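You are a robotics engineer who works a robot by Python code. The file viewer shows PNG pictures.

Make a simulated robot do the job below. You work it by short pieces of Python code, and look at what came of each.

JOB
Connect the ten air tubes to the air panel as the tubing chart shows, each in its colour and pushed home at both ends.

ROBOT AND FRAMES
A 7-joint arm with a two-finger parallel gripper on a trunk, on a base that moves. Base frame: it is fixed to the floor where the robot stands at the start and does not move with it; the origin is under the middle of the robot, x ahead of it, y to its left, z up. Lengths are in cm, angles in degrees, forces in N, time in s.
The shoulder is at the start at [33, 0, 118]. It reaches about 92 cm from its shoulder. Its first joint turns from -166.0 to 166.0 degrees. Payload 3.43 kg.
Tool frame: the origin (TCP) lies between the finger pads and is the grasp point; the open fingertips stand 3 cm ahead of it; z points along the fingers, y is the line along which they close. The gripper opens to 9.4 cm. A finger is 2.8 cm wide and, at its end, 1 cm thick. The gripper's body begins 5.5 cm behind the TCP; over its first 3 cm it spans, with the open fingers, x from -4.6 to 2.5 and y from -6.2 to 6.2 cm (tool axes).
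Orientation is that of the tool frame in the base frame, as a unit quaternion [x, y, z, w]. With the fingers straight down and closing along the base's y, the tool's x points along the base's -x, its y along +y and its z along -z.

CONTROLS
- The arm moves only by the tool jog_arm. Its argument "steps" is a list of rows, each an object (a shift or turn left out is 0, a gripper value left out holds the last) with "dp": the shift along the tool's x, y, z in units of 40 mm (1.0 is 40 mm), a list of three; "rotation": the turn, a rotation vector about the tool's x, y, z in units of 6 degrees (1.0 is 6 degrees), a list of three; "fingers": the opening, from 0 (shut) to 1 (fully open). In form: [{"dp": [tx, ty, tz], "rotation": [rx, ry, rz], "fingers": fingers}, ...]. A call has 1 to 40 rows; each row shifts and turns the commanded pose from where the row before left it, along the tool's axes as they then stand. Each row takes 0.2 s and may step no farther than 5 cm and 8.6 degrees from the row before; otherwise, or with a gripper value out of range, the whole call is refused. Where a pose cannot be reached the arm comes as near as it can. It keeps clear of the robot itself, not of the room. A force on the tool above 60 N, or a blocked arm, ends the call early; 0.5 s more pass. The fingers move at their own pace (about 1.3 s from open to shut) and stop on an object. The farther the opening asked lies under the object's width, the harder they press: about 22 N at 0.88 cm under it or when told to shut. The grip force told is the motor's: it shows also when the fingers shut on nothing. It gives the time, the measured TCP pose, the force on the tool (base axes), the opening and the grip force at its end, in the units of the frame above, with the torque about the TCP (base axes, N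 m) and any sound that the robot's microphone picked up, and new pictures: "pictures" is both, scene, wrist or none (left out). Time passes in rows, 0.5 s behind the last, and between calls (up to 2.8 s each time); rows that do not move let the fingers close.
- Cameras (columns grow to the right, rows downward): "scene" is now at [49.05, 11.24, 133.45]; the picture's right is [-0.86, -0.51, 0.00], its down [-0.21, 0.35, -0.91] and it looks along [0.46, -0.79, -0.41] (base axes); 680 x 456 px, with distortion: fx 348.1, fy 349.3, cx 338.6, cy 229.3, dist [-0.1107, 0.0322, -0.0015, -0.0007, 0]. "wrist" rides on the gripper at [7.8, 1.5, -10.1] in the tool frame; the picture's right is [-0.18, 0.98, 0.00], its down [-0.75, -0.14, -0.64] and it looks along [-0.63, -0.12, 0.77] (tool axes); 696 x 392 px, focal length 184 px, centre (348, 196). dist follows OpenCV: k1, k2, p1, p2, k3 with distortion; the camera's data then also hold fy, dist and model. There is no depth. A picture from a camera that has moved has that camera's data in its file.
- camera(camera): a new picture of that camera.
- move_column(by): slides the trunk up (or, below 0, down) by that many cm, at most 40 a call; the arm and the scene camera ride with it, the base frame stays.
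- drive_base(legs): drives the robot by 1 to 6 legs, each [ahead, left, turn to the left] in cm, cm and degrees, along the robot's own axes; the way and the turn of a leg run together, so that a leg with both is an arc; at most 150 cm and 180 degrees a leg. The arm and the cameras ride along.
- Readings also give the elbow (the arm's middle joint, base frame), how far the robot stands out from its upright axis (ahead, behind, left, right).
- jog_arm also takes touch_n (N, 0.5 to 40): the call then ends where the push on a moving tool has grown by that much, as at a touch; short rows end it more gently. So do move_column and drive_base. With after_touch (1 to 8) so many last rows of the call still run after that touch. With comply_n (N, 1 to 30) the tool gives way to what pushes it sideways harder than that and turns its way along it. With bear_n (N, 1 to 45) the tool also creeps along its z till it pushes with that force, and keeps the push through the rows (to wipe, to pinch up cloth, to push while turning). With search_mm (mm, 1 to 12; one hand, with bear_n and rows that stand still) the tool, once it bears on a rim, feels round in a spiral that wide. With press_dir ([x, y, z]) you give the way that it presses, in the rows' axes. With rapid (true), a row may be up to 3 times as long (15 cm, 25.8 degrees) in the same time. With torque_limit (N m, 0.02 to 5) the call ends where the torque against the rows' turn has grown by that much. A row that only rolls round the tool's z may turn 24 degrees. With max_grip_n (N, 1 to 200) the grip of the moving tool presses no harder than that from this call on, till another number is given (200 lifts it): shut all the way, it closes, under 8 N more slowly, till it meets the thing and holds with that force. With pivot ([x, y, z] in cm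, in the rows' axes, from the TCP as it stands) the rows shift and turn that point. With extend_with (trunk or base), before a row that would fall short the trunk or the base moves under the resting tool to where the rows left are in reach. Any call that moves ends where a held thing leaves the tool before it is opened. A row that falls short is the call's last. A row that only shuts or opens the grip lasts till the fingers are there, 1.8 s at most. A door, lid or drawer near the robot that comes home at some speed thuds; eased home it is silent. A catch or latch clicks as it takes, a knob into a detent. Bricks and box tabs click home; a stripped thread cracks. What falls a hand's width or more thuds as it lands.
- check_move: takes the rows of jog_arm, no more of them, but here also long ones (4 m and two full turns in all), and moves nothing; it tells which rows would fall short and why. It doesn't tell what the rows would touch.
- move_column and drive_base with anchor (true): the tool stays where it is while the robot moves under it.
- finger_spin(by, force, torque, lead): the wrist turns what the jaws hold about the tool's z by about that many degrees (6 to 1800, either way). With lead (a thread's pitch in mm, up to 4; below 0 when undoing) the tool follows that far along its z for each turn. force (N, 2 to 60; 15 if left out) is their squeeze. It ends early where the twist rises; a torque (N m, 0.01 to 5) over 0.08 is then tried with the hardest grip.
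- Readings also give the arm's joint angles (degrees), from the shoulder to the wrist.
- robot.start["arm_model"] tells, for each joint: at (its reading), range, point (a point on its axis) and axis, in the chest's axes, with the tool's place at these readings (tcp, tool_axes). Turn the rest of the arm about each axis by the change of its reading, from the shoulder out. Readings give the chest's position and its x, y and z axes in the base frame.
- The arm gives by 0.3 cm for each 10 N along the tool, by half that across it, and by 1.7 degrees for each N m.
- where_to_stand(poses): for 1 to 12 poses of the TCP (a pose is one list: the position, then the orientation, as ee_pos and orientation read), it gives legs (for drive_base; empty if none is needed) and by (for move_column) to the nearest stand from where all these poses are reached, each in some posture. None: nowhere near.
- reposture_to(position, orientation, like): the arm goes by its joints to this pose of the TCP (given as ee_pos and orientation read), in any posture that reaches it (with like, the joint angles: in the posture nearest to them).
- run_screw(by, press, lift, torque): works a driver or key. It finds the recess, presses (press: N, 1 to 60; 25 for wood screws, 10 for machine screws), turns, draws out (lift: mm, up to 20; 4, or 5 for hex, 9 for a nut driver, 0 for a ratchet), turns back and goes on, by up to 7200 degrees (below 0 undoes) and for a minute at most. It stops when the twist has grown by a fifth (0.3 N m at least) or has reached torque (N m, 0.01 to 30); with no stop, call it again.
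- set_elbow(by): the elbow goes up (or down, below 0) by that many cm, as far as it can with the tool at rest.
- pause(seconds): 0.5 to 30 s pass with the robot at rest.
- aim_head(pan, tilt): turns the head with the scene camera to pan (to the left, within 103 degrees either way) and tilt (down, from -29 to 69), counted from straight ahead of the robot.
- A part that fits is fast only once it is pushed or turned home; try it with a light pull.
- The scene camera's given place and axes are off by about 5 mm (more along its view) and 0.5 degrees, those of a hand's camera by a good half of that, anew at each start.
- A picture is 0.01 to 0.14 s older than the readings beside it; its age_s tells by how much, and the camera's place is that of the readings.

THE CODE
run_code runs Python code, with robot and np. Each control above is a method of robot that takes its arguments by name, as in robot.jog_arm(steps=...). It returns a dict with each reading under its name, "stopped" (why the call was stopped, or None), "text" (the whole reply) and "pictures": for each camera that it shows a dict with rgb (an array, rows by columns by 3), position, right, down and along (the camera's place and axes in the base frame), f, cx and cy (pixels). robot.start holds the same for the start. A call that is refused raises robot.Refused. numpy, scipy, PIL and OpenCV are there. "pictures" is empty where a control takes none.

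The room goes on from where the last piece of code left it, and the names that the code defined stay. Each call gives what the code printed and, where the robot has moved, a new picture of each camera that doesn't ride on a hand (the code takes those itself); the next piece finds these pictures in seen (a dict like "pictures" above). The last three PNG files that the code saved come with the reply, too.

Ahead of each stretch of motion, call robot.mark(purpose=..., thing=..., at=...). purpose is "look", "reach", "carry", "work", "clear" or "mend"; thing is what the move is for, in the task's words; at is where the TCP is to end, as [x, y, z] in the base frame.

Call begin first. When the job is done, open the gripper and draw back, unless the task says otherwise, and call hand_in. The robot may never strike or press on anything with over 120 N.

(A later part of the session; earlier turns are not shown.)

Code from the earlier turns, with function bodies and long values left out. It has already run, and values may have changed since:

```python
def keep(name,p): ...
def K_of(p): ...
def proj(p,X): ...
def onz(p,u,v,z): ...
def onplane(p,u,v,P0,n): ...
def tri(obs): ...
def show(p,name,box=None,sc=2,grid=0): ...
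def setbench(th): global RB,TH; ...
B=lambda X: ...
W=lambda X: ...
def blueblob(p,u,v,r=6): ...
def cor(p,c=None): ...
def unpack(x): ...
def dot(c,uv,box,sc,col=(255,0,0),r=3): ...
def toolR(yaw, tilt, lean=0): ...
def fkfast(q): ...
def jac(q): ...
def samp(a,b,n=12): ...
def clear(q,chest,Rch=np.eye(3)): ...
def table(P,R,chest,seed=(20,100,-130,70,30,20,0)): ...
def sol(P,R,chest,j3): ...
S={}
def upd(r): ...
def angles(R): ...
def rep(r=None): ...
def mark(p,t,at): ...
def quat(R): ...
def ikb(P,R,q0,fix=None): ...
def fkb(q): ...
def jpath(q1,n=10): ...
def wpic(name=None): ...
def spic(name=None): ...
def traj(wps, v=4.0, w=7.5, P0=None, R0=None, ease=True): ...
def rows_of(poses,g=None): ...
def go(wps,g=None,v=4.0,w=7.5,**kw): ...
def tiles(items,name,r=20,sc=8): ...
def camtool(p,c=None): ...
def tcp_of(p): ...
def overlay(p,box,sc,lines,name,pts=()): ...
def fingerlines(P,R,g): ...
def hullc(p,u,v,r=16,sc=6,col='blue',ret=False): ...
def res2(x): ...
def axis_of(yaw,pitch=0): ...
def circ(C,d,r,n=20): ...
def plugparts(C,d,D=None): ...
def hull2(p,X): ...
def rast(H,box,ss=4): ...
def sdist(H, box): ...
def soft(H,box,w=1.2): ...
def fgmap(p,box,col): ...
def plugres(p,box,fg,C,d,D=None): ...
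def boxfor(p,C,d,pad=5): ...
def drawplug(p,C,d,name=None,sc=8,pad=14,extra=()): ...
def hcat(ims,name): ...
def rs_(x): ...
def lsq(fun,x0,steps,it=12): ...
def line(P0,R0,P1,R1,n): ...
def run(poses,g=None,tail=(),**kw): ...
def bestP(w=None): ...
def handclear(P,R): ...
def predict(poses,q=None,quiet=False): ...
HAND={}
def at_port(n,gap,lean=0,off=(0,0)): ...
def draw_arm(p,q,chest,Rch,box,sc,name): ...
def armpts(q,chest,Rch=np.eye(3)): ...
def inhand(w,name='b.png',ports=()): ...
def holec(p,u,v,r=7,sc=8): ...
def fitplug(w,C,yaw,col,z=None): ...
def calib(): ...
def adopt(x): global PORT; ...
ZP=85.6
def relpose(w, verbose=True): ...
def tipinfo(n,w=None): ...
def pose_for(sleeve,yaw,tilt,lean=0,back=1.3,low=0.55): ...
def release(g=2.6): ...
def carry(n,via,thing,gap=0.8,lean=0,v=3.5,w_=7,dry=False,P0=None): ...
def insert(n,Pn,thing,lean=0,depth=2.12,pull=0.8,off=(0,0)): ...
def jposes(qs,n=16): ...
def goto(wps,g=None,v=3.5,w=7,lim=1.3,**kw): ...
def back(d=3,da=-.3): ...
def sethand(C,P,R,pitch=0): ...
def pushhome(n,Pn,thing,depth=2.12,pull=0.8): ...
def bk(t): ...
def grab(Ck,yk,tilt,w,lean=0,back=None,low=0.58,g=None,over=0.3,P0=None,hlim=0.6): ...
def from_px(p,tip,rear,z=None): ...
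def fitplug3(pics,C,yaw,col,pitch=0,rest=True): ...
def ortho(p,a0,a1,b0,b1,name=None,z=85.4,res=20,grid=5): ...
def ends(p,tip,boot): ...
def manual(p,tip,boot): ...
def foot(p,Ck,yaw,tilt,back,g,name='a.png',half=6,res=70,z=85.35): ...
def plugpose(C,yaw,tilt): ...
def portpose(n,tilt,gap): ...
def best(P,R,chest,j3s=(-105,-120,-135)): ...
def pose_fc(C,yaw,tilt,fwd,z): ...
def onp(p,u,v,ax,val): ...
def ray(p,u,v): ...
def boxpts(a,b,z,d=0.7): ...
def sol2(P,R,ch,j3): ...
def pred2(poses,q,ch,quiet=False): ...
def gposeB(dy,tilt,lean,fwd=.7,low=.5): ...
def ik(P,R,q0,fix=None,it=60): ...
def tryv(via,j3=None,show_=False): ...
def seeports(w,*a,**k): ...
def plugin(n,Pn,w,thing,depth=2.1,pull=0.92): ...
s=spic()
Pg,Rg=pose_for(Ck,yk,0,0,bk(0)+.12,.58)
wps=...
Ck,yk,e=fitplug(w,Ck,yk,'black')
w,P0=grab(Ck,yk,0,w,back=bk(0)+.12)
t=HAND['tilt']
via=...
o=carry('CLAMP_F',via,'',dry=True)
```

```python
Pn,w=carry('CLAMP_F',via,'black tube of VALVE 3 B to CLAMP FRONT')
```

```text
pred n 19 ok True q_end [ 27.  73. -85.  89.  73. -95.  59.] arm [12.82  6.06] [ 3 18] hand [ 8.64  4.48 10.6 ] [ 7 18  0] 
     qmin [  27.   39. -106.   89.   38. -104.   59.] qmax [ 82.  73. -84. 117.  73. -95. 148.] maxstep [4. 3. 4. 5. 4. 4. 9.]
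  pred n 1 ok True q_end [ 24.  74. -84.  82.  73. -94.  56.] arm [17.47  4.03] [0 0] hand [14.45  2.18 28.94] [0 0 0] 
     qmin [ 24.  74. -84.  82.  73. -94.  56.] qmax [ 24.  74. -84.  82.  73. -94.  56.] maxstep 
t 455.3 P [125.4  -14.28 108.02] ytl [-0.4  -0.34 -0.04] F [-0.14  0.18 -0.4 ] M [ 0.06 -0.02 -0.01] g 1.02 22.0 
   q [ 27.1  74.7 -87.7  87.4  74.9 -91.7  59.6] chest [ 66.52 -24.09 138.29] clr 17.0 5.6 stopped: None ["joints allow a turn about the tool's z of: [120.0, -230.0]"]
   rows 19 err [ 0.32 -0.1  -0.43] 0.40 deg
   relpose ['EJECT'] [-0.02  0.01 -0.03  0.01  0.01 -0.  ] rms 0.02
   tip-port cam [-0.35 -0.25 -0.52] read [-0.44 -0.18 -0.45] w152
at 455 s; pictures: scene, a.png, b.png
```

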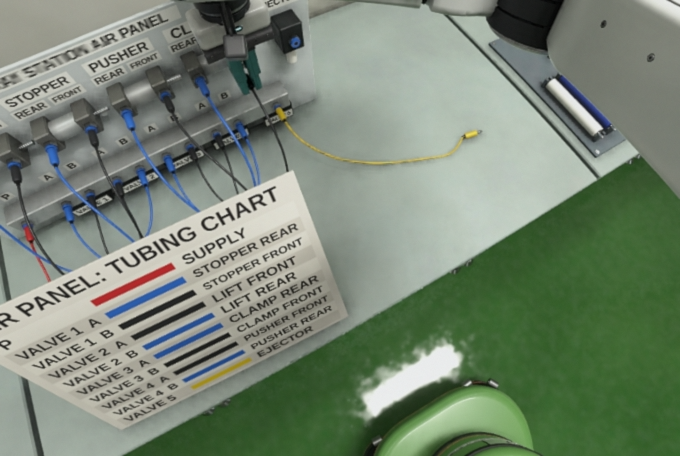

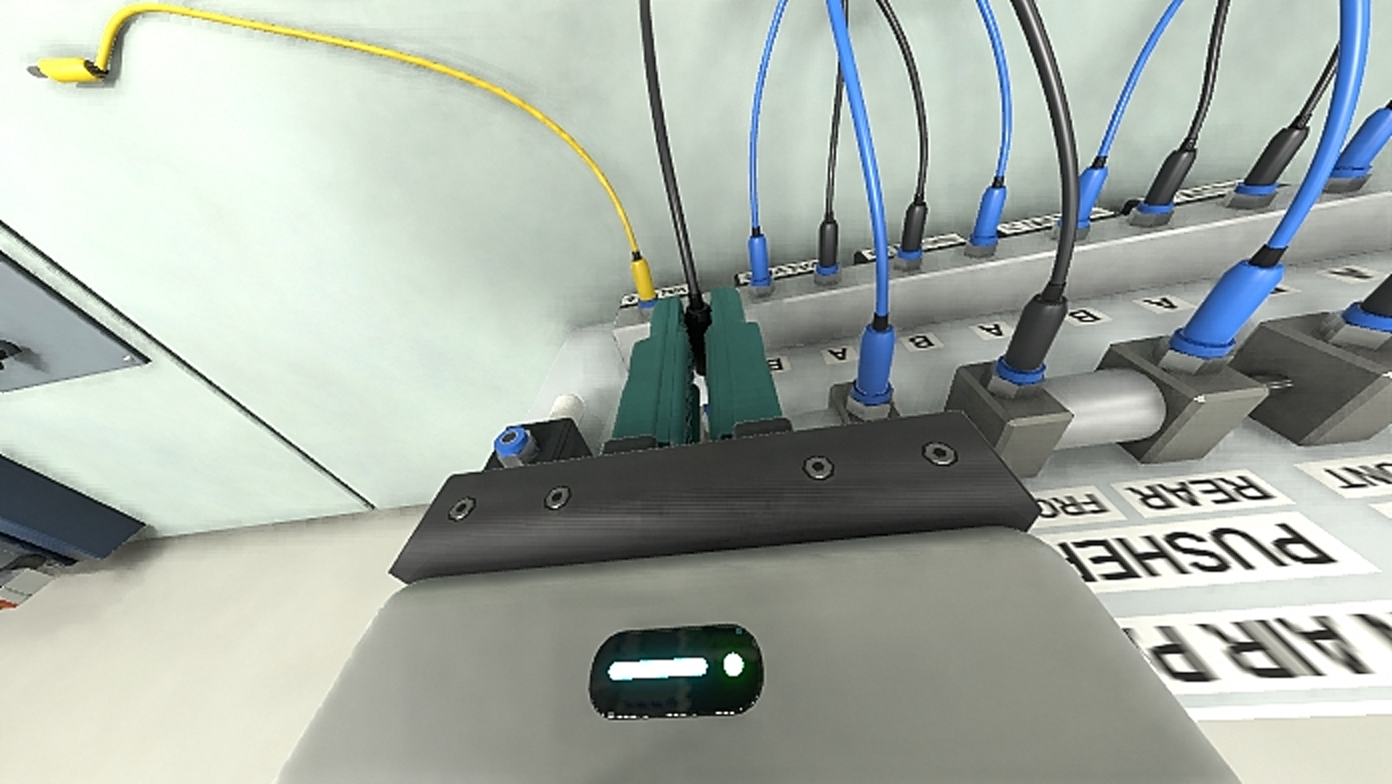

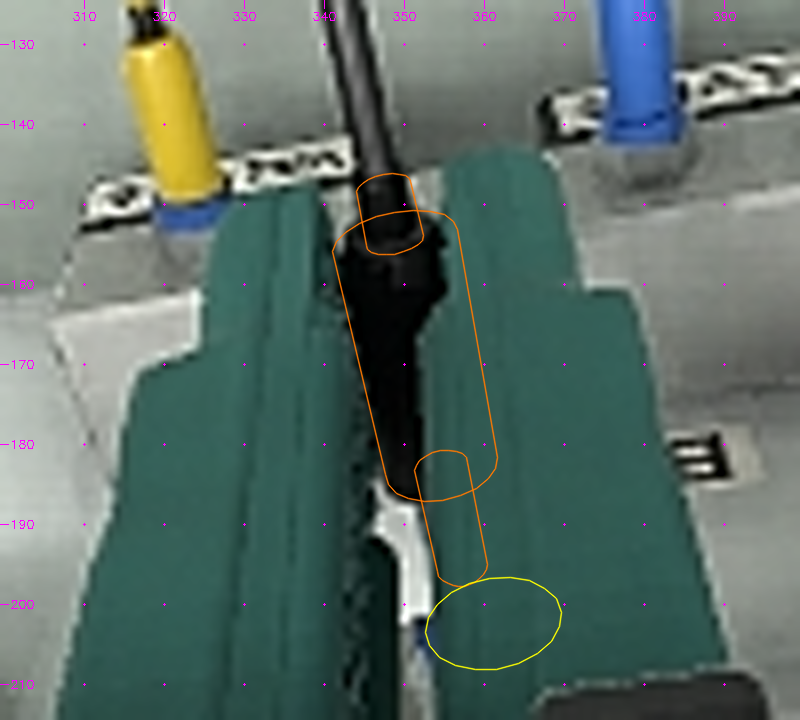

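```python
Pn,w,ok=plugin('CLAMP_F',Pn,w,'black tube into CLAMP FRONT')
s=spic();ortho(s,95,135,-70,-10,'c.png',res=18)
```

```text
t 456.4 P [125.22 -13.97 108.4 ] ytl [ 0.07 -0.58  0.05] F [-0.84 -0.38  0.1 ] M [ 0.   -0.02 -0.01] g 1.02 21.3 
   q [ 26.7  75.  -87.3  87.5  75.3 -92.2  59.5] chest [ 66.52 -24.09 138.29] clr 17.2 5.8 stopped: None ["joints allow a turn about the tool's z of: [120.0, -230.0]"]
   rows 2 err [-0.3   0.21 -0.05]
   relpose ['EJECT'] [-0.03  0.05 -0.08  0.03  0.02  0.  ] rms 0.04
   tip-port cam [-0.54  0.18  0.  ] read [-0.59  0.2   0.01] w153
t 460.1 P [127.47 -14.01 108.51] ytl [ 0.07 -1.36 -0.26] F [-5.37 -0.72 -0.3 ] M [ 0.02  0.13 -0.03] g 1.02 22.0 
   q [ 23.6  75.5 -86.1  80.3  76.1 -92.3  55.3] chest [ 66.53 -24.09 138.29] clr 18.0 3.9 stopped: stopped in row 16: the force on the tool changed by as much as was asked; the commanded pose now lies on the row's line, as far along as the tool got ["joints allow a turn about the tool's z of: [120.0, -230.0]", 'heard: snap', "stopped in row 16: the force on the tool changed by as much as was asked; the commanded pose now lies on the row's line, as far along as the tool got"]
   rows 17 err [0.41 0.17 0.06]
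   relpose ['EJECT'] [-0.12 -0.   -0.06  0.01  0.03 -0.02] rms 0.05
   tip-port cam [ 1.49 -0.03 -0.07] read [ 1.53  0.07 -0.02] w154
   INSERT CLAMP_F CHECK depth 1.49 pull -5.4
at 460 s; pictures: scene, b.png, a.png, c.png
```

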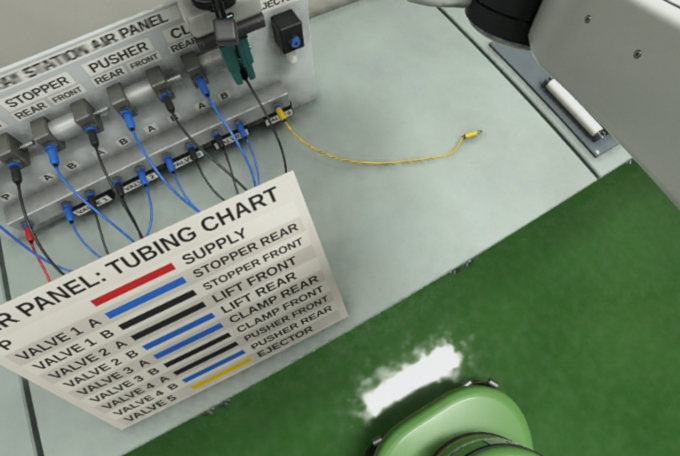

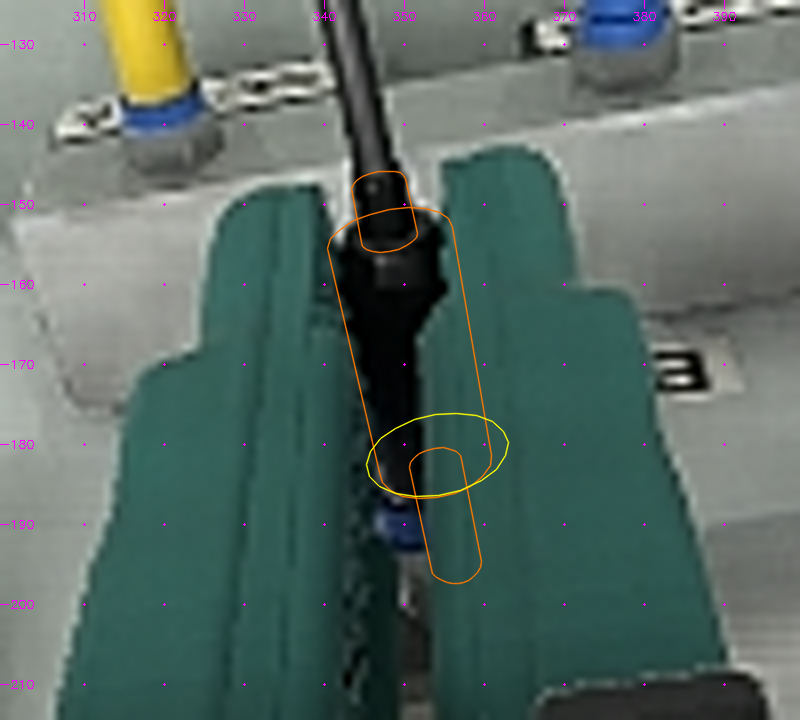

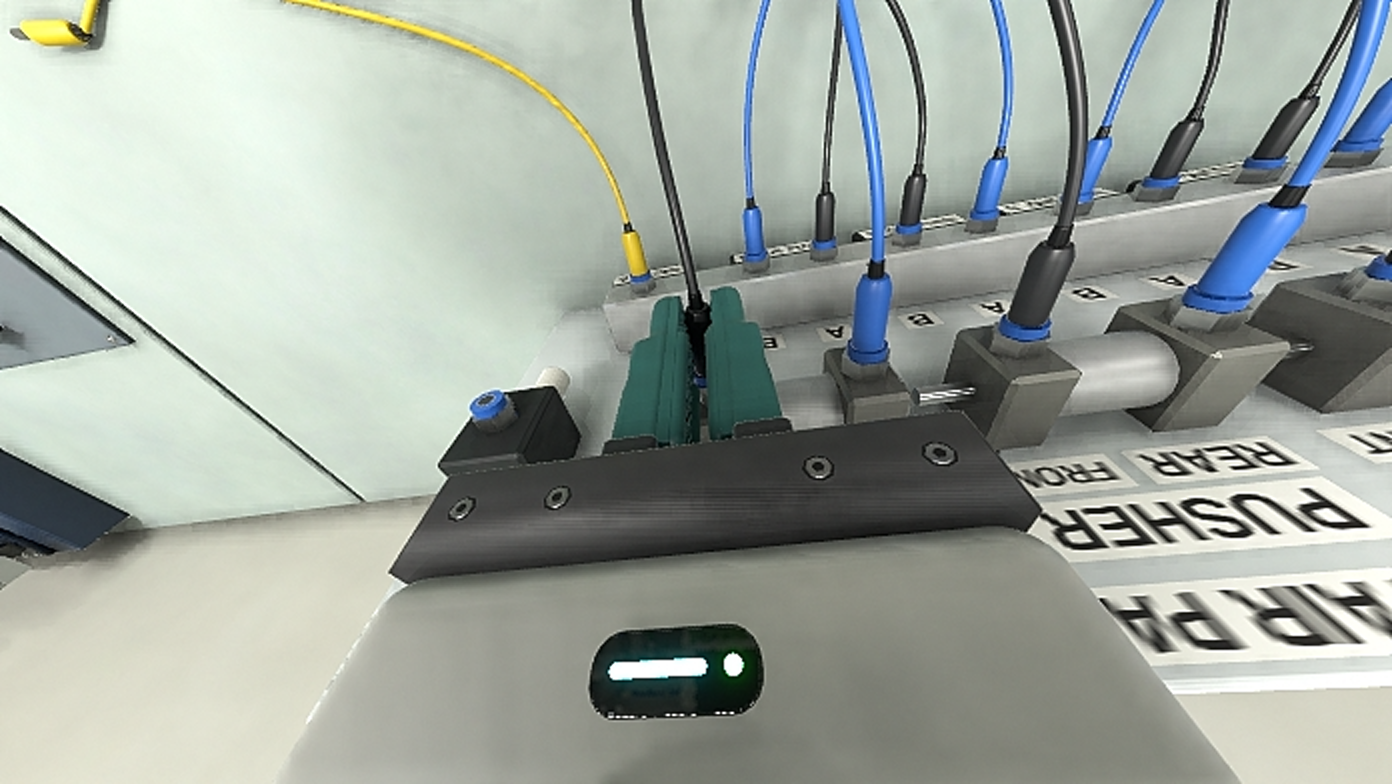

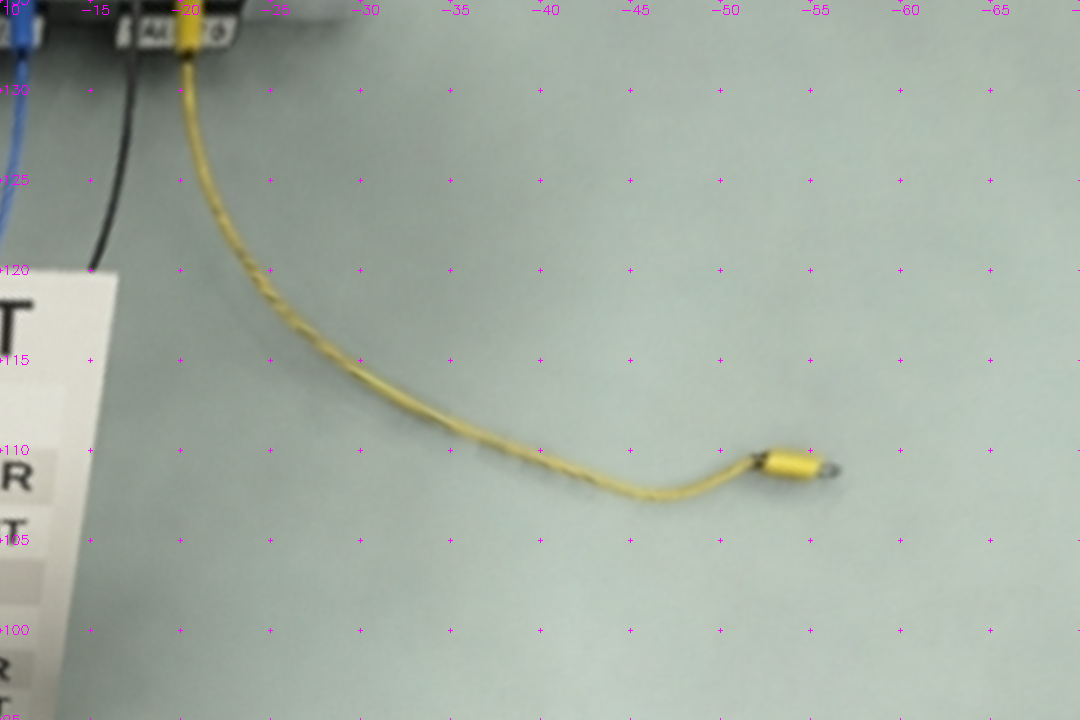

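```python
mark('work','black tube in CLAMP FRONT, trial pull',S['P'])
r=run(line(S['P'],S['R'],S['P']-[.4,0,0],S['R'],2))
assert S['F'][0]>1.5
s=spic();Ck,yk,e=fitplug(s,(109.2,-53.8,ZP),-98,'yellow');print(Ck,yk,e)
Pg,Rg=pose_for(Ck,yk,2,0,bk(2)+.1,.58)
mark('clear','black tube at CLAMP FRONT',back()[0]);release(2.6)
wps=[back(3,-.4),((123,-23,111),toolR(-18,1)),((117,-38,105),toolR(-52,2)),((110.5,-50.5,97),toolR(yk+10,2)),(Pg+[0,0,3.4],Rg)]
mark('reach','yellow tube of VALVE 5, free plug',Pg)
goto(wps,v=3.8)
w=wpic();show(w,'a.png')
Ck,yk,e=fitplug(w,Ck,yk,'yellow');print(Ck,yk,e)
drawplug(cor(w),Ck,axis_of(yk),'b.png',pad=25)
```

```text
t 460.6 P [127.43 -14.08 108.43] ytl [-0.05 -0.2  -0.25] F [ 8.89 -0.99 -6.4 ] M [-0.03 -0.05 -0.02] g 1.02 22.3 
   q [ 24.4  75.2 -86.3  82.1  74.9 -91.8  56.4] chest [ 66.71 -23.99 138.29] clr 17.8 4.0 stopped: None ["joints allow a turn about the tool's z of: [120.0, -230.0]"]
   rows 2 err [ 0.36 -0.07 -0.08]
[109.11 -53.64  85.6 ] -90.80573251182145 0.13157901949103856
   released g 2.61 F [ 0.   0.  -0.1] []
  pred n 16 ok True q_end [ 80.  54. -98.  94.  52. -87. 108.] arm [19.25  5.41] [0 0] hand [14.43  2.28 11.88] [ 3  0 15] 
     qmin [ 25.  54. -98.  83.  52. -97.  57.] qmax [ 80.  77. -85. 106.  76. -87. 108.] maxstep [6. 2. 1. 6. 3. 3. 6.]
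t 466.1 P [108.73 -53.15  91.66] ytl [-90.39   1.84  -0.45] F [-0.63  0.07  0.  ] M [ 0.    0.   -0.03] g 2.61 0.1 
   q [ 80.5  54.4 -97.7  94.4  52.2 -87.3 107.5] chest [ 66.63 -24.01 138.21] clr 29.8 26.8 stopped: None ["joints allow a turn about the tool's z of: [90.0, -300.0]"]
   rows 16 err [-0.39  0.06  0.19] 0.64 deg
[109.29 -53.66  85.6 ] -98.59883394480121 0.2085366989923903
at 466 s; pictures: scene, a.png, b.png
```

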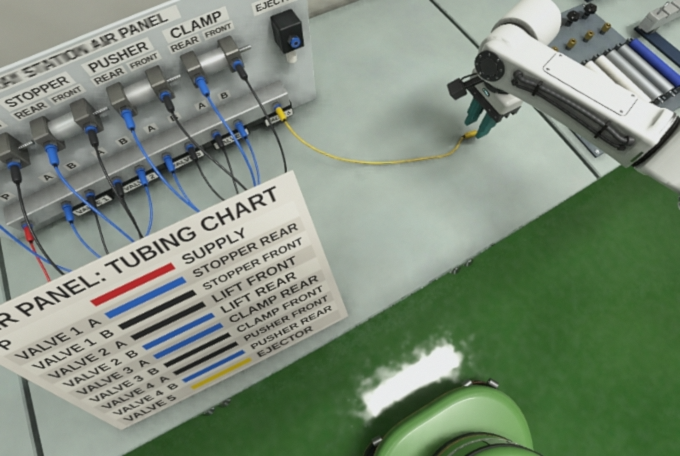

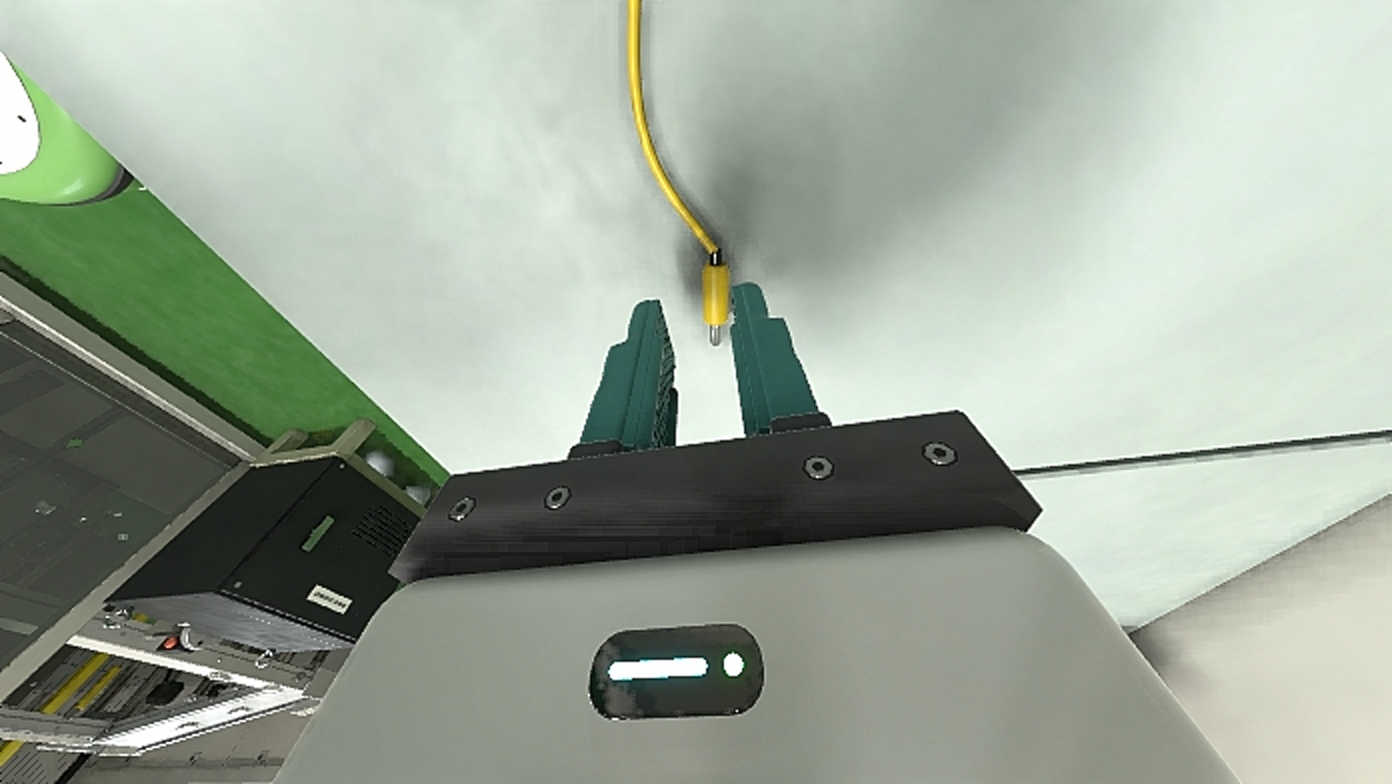

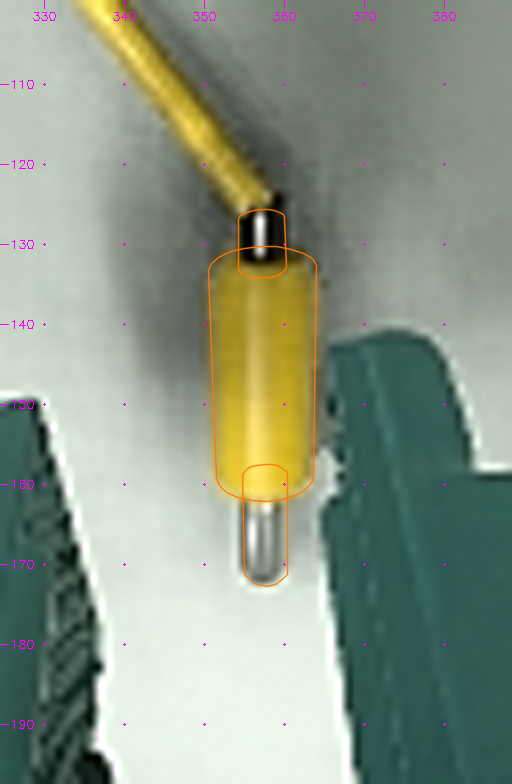

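```python
w,P0=grab(Ck,yk,2,w,back=bk(2)+.1)
t=HAND['tilt']
via=[(P0+[.6,1,5],S['R']),((114,-44,102),toolR(-70,t)),((119,-33,108),toolR(-36,t)),((122.3,-25.6,109.2),toolR(-7,t))]
o=carry('EJECT',via,'',dry=True)
```

```text
pred n 12 ok True q_end [ 78.  51. -98.  88.  49. -83. 113.] arm [29.87 26.  ] [ 0 11] hand [30.36 22.81  8.18] [ 0  3 11] 
     qmin [ 78.  51. -98.  88.  49. -87. 109.] qmax [ 80.  54. -97.  93.  52. -83. 114.] maxstep [0. 1. 0. 1. 1. 1. 2.]
t 469.3 P [109.49 -53.49  88.13] ytl [-98.57   2.1    0.21] F [-1.95  0.51  3.5 ] M [0.07 0.09 0.08] g 1.13 0.0 
   q [ 78.1  50.7 -96.5  87.5  48.8 -84.  112.4] chest [ 66.63 -24.01 138.22] clr 30.2 26.0 stopped: stopped in row 13: the force on the tool changed by as much as was asked; the commanded pose now lies on the row's line, as far along as the tool got ["joints allow a turn about the tool's z of: [80.0, -300.0]", "stopped in row 13: the force on the tool changed by as much as was asked; the commanded pose now lies on the row's line, as far along as the tool got"]
   grasp P [109.47 -53.48  88.09] aim [109.35 -53.23  88.07]
   hand [-0.11  0.    2.49] tilt 2.1
  pred n 17 ok True q_end [ 40.  74. -88.  93.  72. -92.  52.] arm [19.32  6.41] [14 16] hand [13.62  4.6  10.52] [14 16  0] 
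     qmin [ 40.  52. -96.  91.  50. -98.  52.] qmax [ 79.  74. -88. 107.  72. -87. 115.] maxstep [4. 2. 2. 5. 2. 4. 8.]
  pred n 1 ok True q_end [ 36.  75. -87.  86.  73. -91.  49.] arm [20.93  4.36] [0 0] hand [16.45  2.3  28.92] [0 0 0] 
     qmin [ 36.  75. -87.  86.  73. -91.  49.] qmax [ 36.  75. -87.  86.  73. -91.  49.] maxstep
at 469 s; pictures: scene, b.png
```

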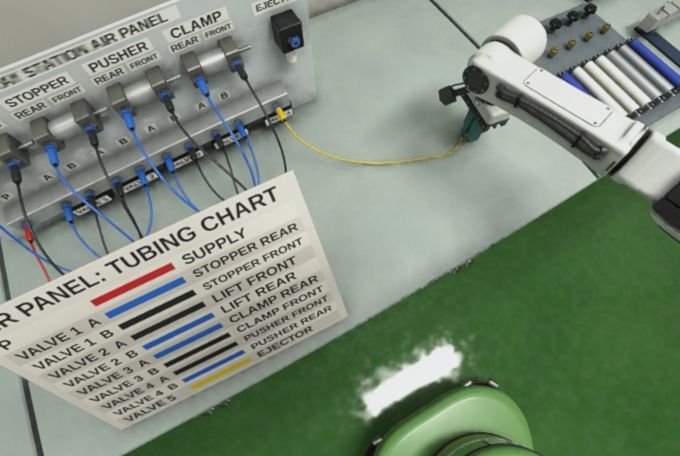

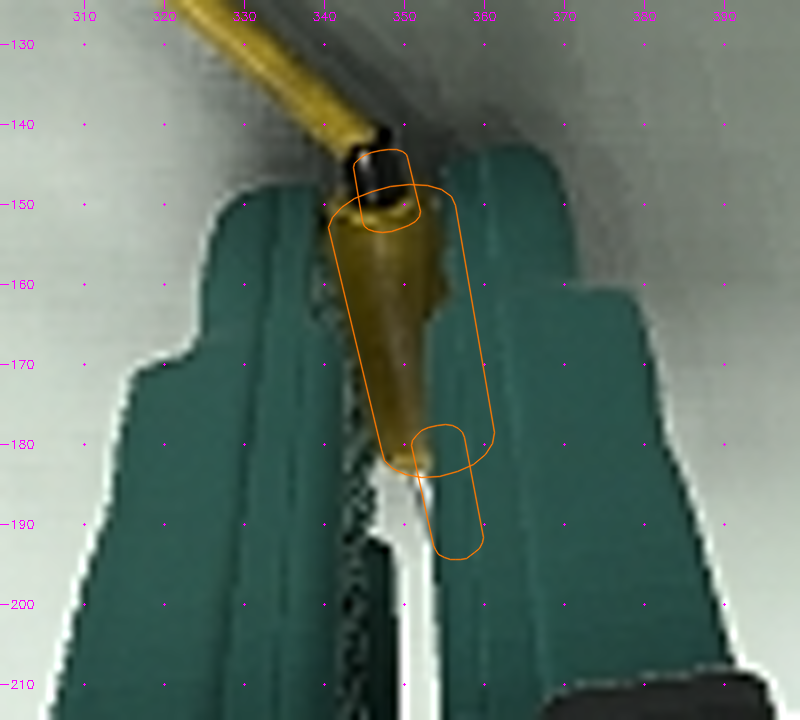

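```python
mark('mend','yellow tube of VALVE 5, free plug',P0-0.4*axis_of(yk))
up=np.array([0,0,.15]);Pb=S['P']-0.4*axis_of(yk)
r=upd(robot.jog_arm(steps=[{'fingers':1.8/9.4}]+rows_of([(S['P'],S['R']),(Pb+up,S['R'])])));rep()
w=wpic();Ck,yk,e=fitplug(w,Ck,yk,'yellow');print(Ck,yk,e)
drawplug(cor(w),Ck,axis_of(yk),'a.png',pad=25)
P0=bestP(w);Pg,Rg=pose_for(Ck,yk,2,0,bk(2)+.15,.58);print(P0,Pg)
poses=line(P0,S['R'],Pg+[0,0,.15],Rg,1)+line(Pg+[0,0,.15],Rg,Pg-[0,0,.25],Rg,4)[1:]
r=upd(robot.jog_arm(steps=rows_of(poses),touch_n=3));rep()
r=upd(robot.jog_arm(steps=[{'fingers':0.0}]));rep()
w=wpic();P0=bestP(w);sethand(Ck,P0,S['R']);inhand(w,'b.png')
```

```text
t 470.5 P [109.47 -53.01  88.19] ytl [-98.57   2.1    0.21] F [ 0.3  -0.96 -0.6 ] M [-0.02  0.01  0.04] g 1.84 0.0 
   q [ 78.1  50.6 -96.5  88.2  48.7 -84.5 112.8] chest [ 66.63 -24.01 138.22] clr 29.8 25.7 stopped: None ["joints allow a turn about the tool's z of: [80.0, -300.0]"]
[109.38 -53.71  85.6 ] -98.06688312143888 0.2592523489808716
[109.5  -53.07  88.22] [109.44 -53.23  88.07]
t 472.1 P [109.47 -53.19  87.99] ytl [-98.06   2.06  -0.05] F [-0.47 -0.2   1.5 ] M [ 0.02 -0.01 -0.02] g 1.84 0.1 
   q [ 78.   50.6 -96.6  87.8  48.7 -84.2 112.1] chest [ 66.63 -24.01 138.22] clr 29.9 25.8 stopped: stopped in row 5: the force on the tool changed by as much as was asked; the commanded pose now lies on the row's line, as far along as the tool got ["joints allow a turn about the tool's z of: [80.0, -300.0]", "stopped in row 5: the force on the tool changed by as much as was asked; the commanded pose now lies on the row's line, as far along as the tool got"]
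t 472.9 P [109.41 -53.18  88.07] ytl [-98.06   2.06  -0.05] F [0.45 0.3  1.4 ] M [ 0.04  0.01 -0.03] g 0.99 21.8 
   q [ 78.1  50.5 -96.6  87.9  48.7 -84.3 112.2] chest [ 66.63 -24.01 138.22] clr 29.9 25.8 stopped: None ['mean force: [-0.19, -0.14, 0.95]', "joints allow a turn about the tool's z of: [80.0, -300.0]"]
   hand [-0.43  0.    2.47] tilt 2.1
at 473 s; pictures: scene, a.png, b.png
```

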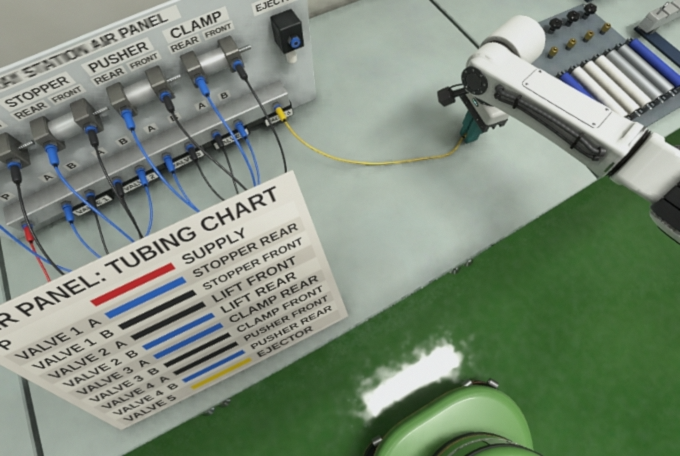

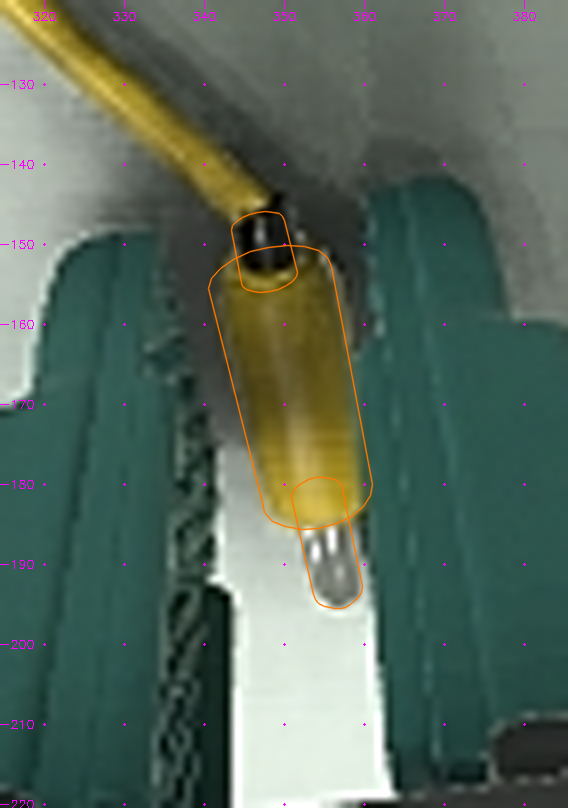

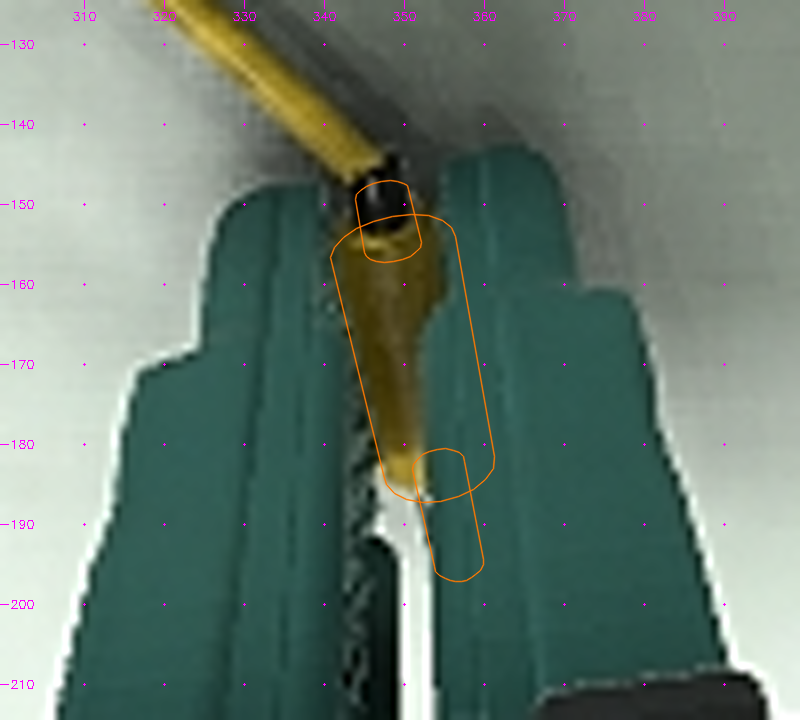

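```python
HAND['c']=HAND['c']-HAND['d']*0.13
t=HAND['tilt']
via=[(P0+[.6,1,5],S['R']),((114,-44,102),toolR(-70,t)),((119,-33,108),toolR(-36,t)),((122.3,-25.6,109.2),toolR(-7,t))]
Pn,w=carry('EJECT',via,'yellow tube of VALVE 5 to EJECTOR')
```

```text
pred n 17 ok True q_end [ 40.  74. -88.  93.  72. -92.  52.] arm [19.34  6.56] [14 16] hand [13.63  4.78 10.47] [14 16  0] 
     qmin [ 40.  52. -96.  91.  50. -98.  52.] qmax [ 79.  74. -88. 107.  72. -87. 115.] maxstep [3. 2. 2. 4. 2. 4. 7.]
  pred n 1 ok True q_end [ 37.  75. -87.  87.  73. -91.  49.] arm [20.82  4.5 ] [0 0] hand [16.31  2.49 28.88] [0 0 0] 
     qmin [ 37.  75. -87.  87.  73. -91.  49.] qmax [ 37.  75. -87.  87.  73. -91.  49.] maxstep 
t 476.9 P [125.12 -24.58 108.45] ytl [-0.17  2.05  0.22] F [-0.36  0.74  0.3 ] M [0.03 0.01 0.02] g 0.99 21.8 
   q [ 39.7  73.6 -87.6  93.1  72.1 -91.9  52. ] chest [ 66.56 -23.99 138.32] clr 19.8 6.5 stopped: None ["joints allow a turn about the tool's z of: [130.0, -220.0]"]
   rows 17 err [ 0.07 -0.17 -0.02] 0.27 deg
   relpose [] [0. 0. 0. 0. 0. 0.] rms 0.00
   tip-port cam [-0.75 -0.17  0.1 ] read [-0.75 -0.13  0.03] w161
at 477 s; pictures: scene, a.png, b.png
```

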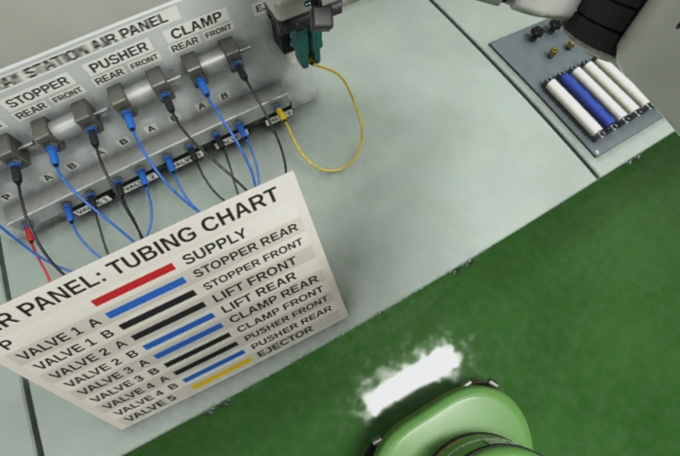

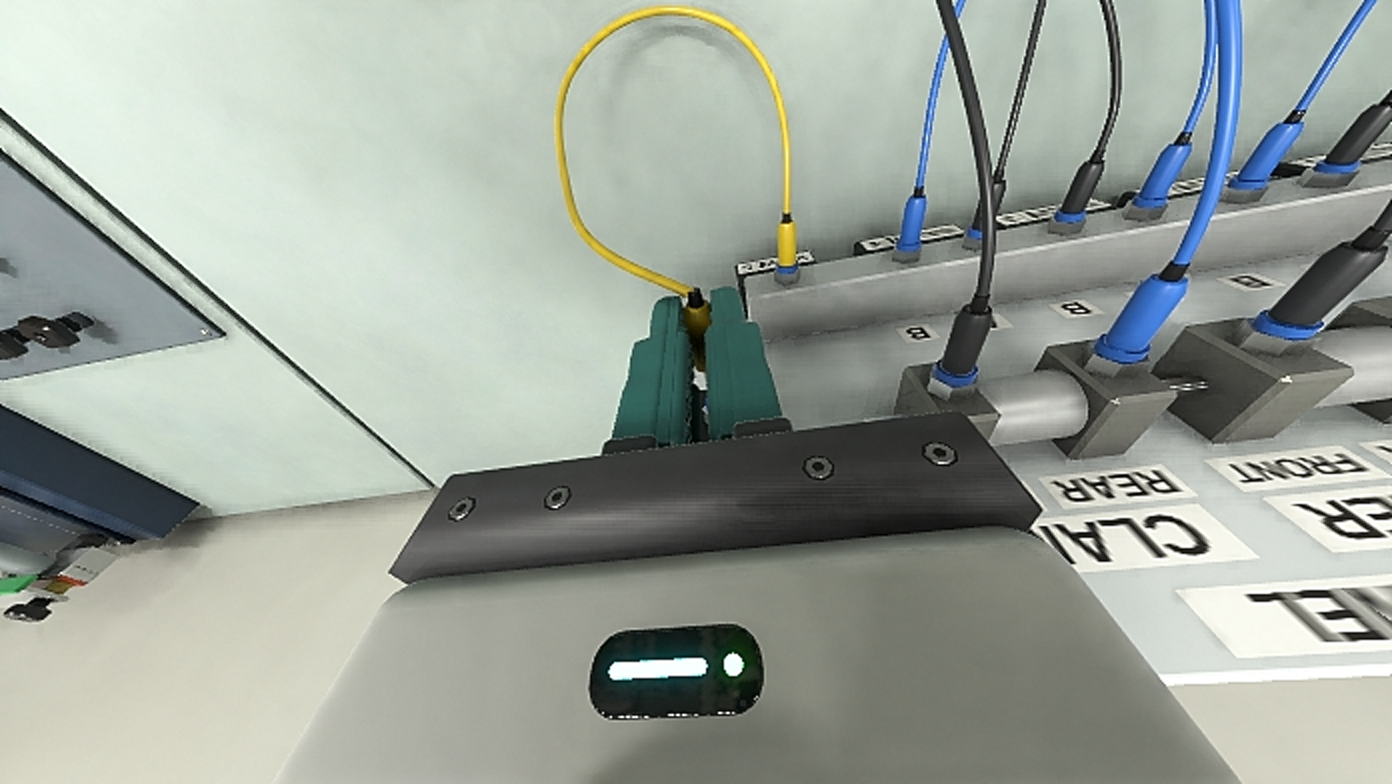

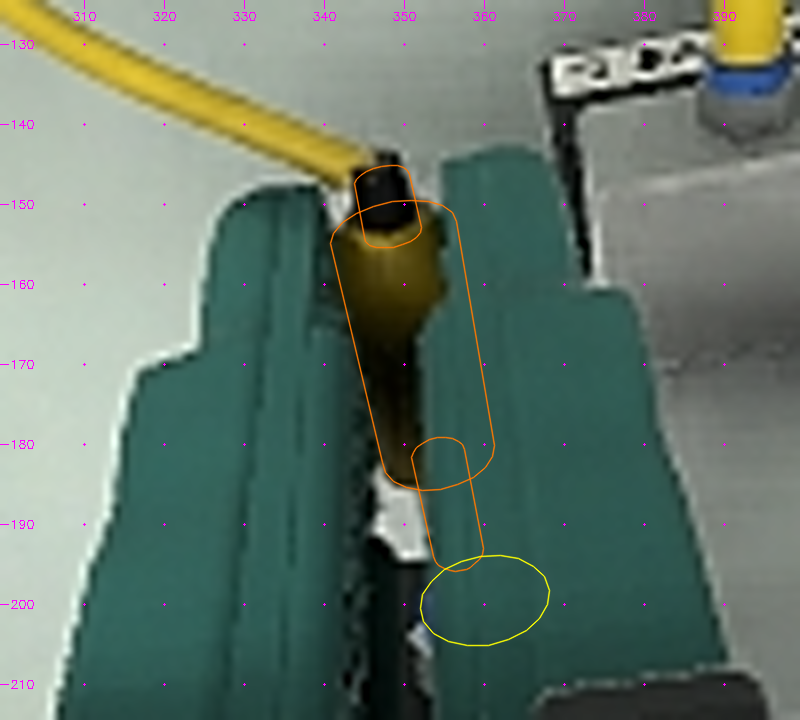

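```python
Pn,w,ok=plugin('EJECT',Pn,w,'yellow tube into EJECTOR',depth=2.12)
```

```text
t 480.9 P [127.43 -24.32 108.42] ytl [-0.06  2.42  0.02] F [ 5.26  1.21 -1.  ] M [-0.03 -0.05  0.05] g 0.99 21.7 
   q [ 36.4  73.9 -86.4  86.9  72.  -91.1  49. ] chest [ 66.69 -24.05 138.43] clr 20.8 4.5 stopped: None ["joints allow a turn about the tool's z of: [140.0, -220.0]", 'heard: snap']
   rows 17 err [ 0.39  0.09 -0.05]
   relpose [] [0. 0. 0. 0. 0. 0.] rms 0.00
   tip-port cam [1.56 0.1  0.01] read [1.59 0.1  0.02] w162
   INSERT EJECT ok depth 1.56 pull 5.3
at 481 s; pictures: scene, b.png, a.png
```

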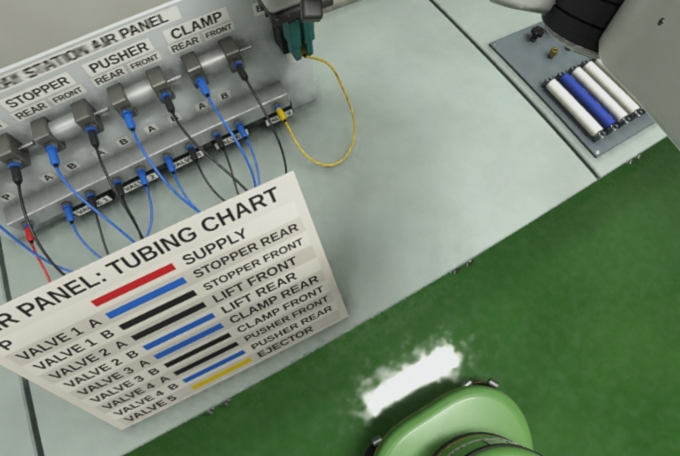

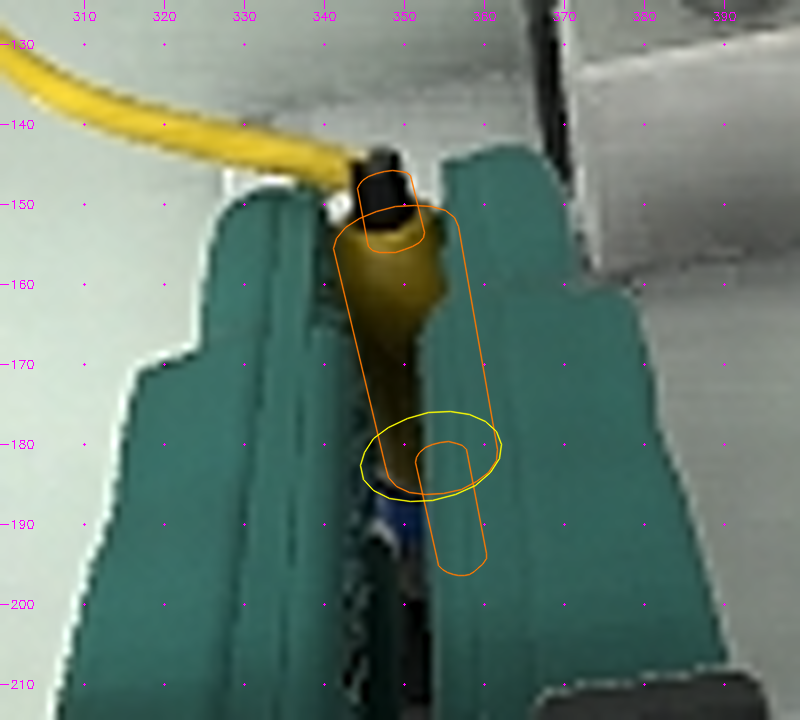

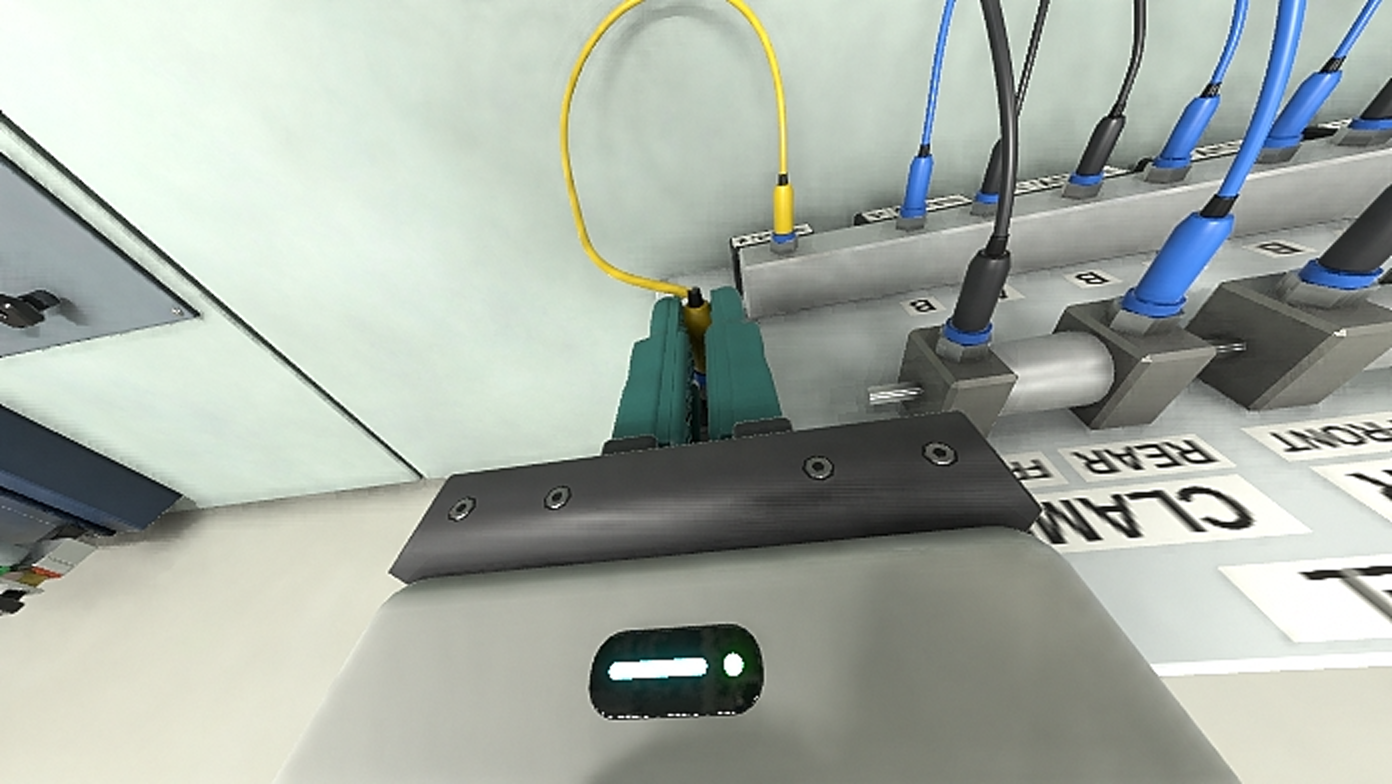

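```python
Pend=np.array([108,-33,127.])
mark('clear','yellow tube at EJECTOR',Pend);release(2.0)
wps=[back(4,-.2),((122,-26,119),toolR(5,5)),(Pend,toolR(22,12))]
poses=traj(wps,3.6,7);o=predict(poses)
rows=rows_of(poses);rows[3]['fingers']=1.0
upd(robot.jog_arm(steps=rows));rep()
mark('look','the ten air tubes on the panel',Pend)
upd(robot.aim_head(pan=14,tilt=48))
s=spic();w=wpic();show(s,'a.png',sc=2);show(w,'b.png',sc=2)
```

```text
released g 2.03 F [-0.04  0.2   0.  ] []
  pred n 10 ok True q_end [  70.   80.  -69.  135.   90. -103.   40.] arm [21.88  5.7 ] [0 0] hand [17.16  2.61 30.75] [0 0 0] 
     qmin [  37.   75.  -85.   88.   73. -103.   40.] qmax [ 70.  81. -69. 135.  90. -93.  52.] maxstep [5. 2. 2. 7. 2. 3. 3.]
t 484.8 P [107.62 -33.03 127.26] ytl [22.25 11.74 -0.14] F [0.43 0.4  0.  ] M [ 0.   -0.01  0.  ] g 9.4 0.1 
   q [ 72.4  87.4 -72.1 136.1  93.3 -95.4  40.5] chest [ 66.52 -24.   138.32] clr 30.9 33.2 stopped: None ["joints allow a turn about the tool's z of: [130.0, -210.0]"]
at 486 s; pictures: scene, a.png, b.png
```

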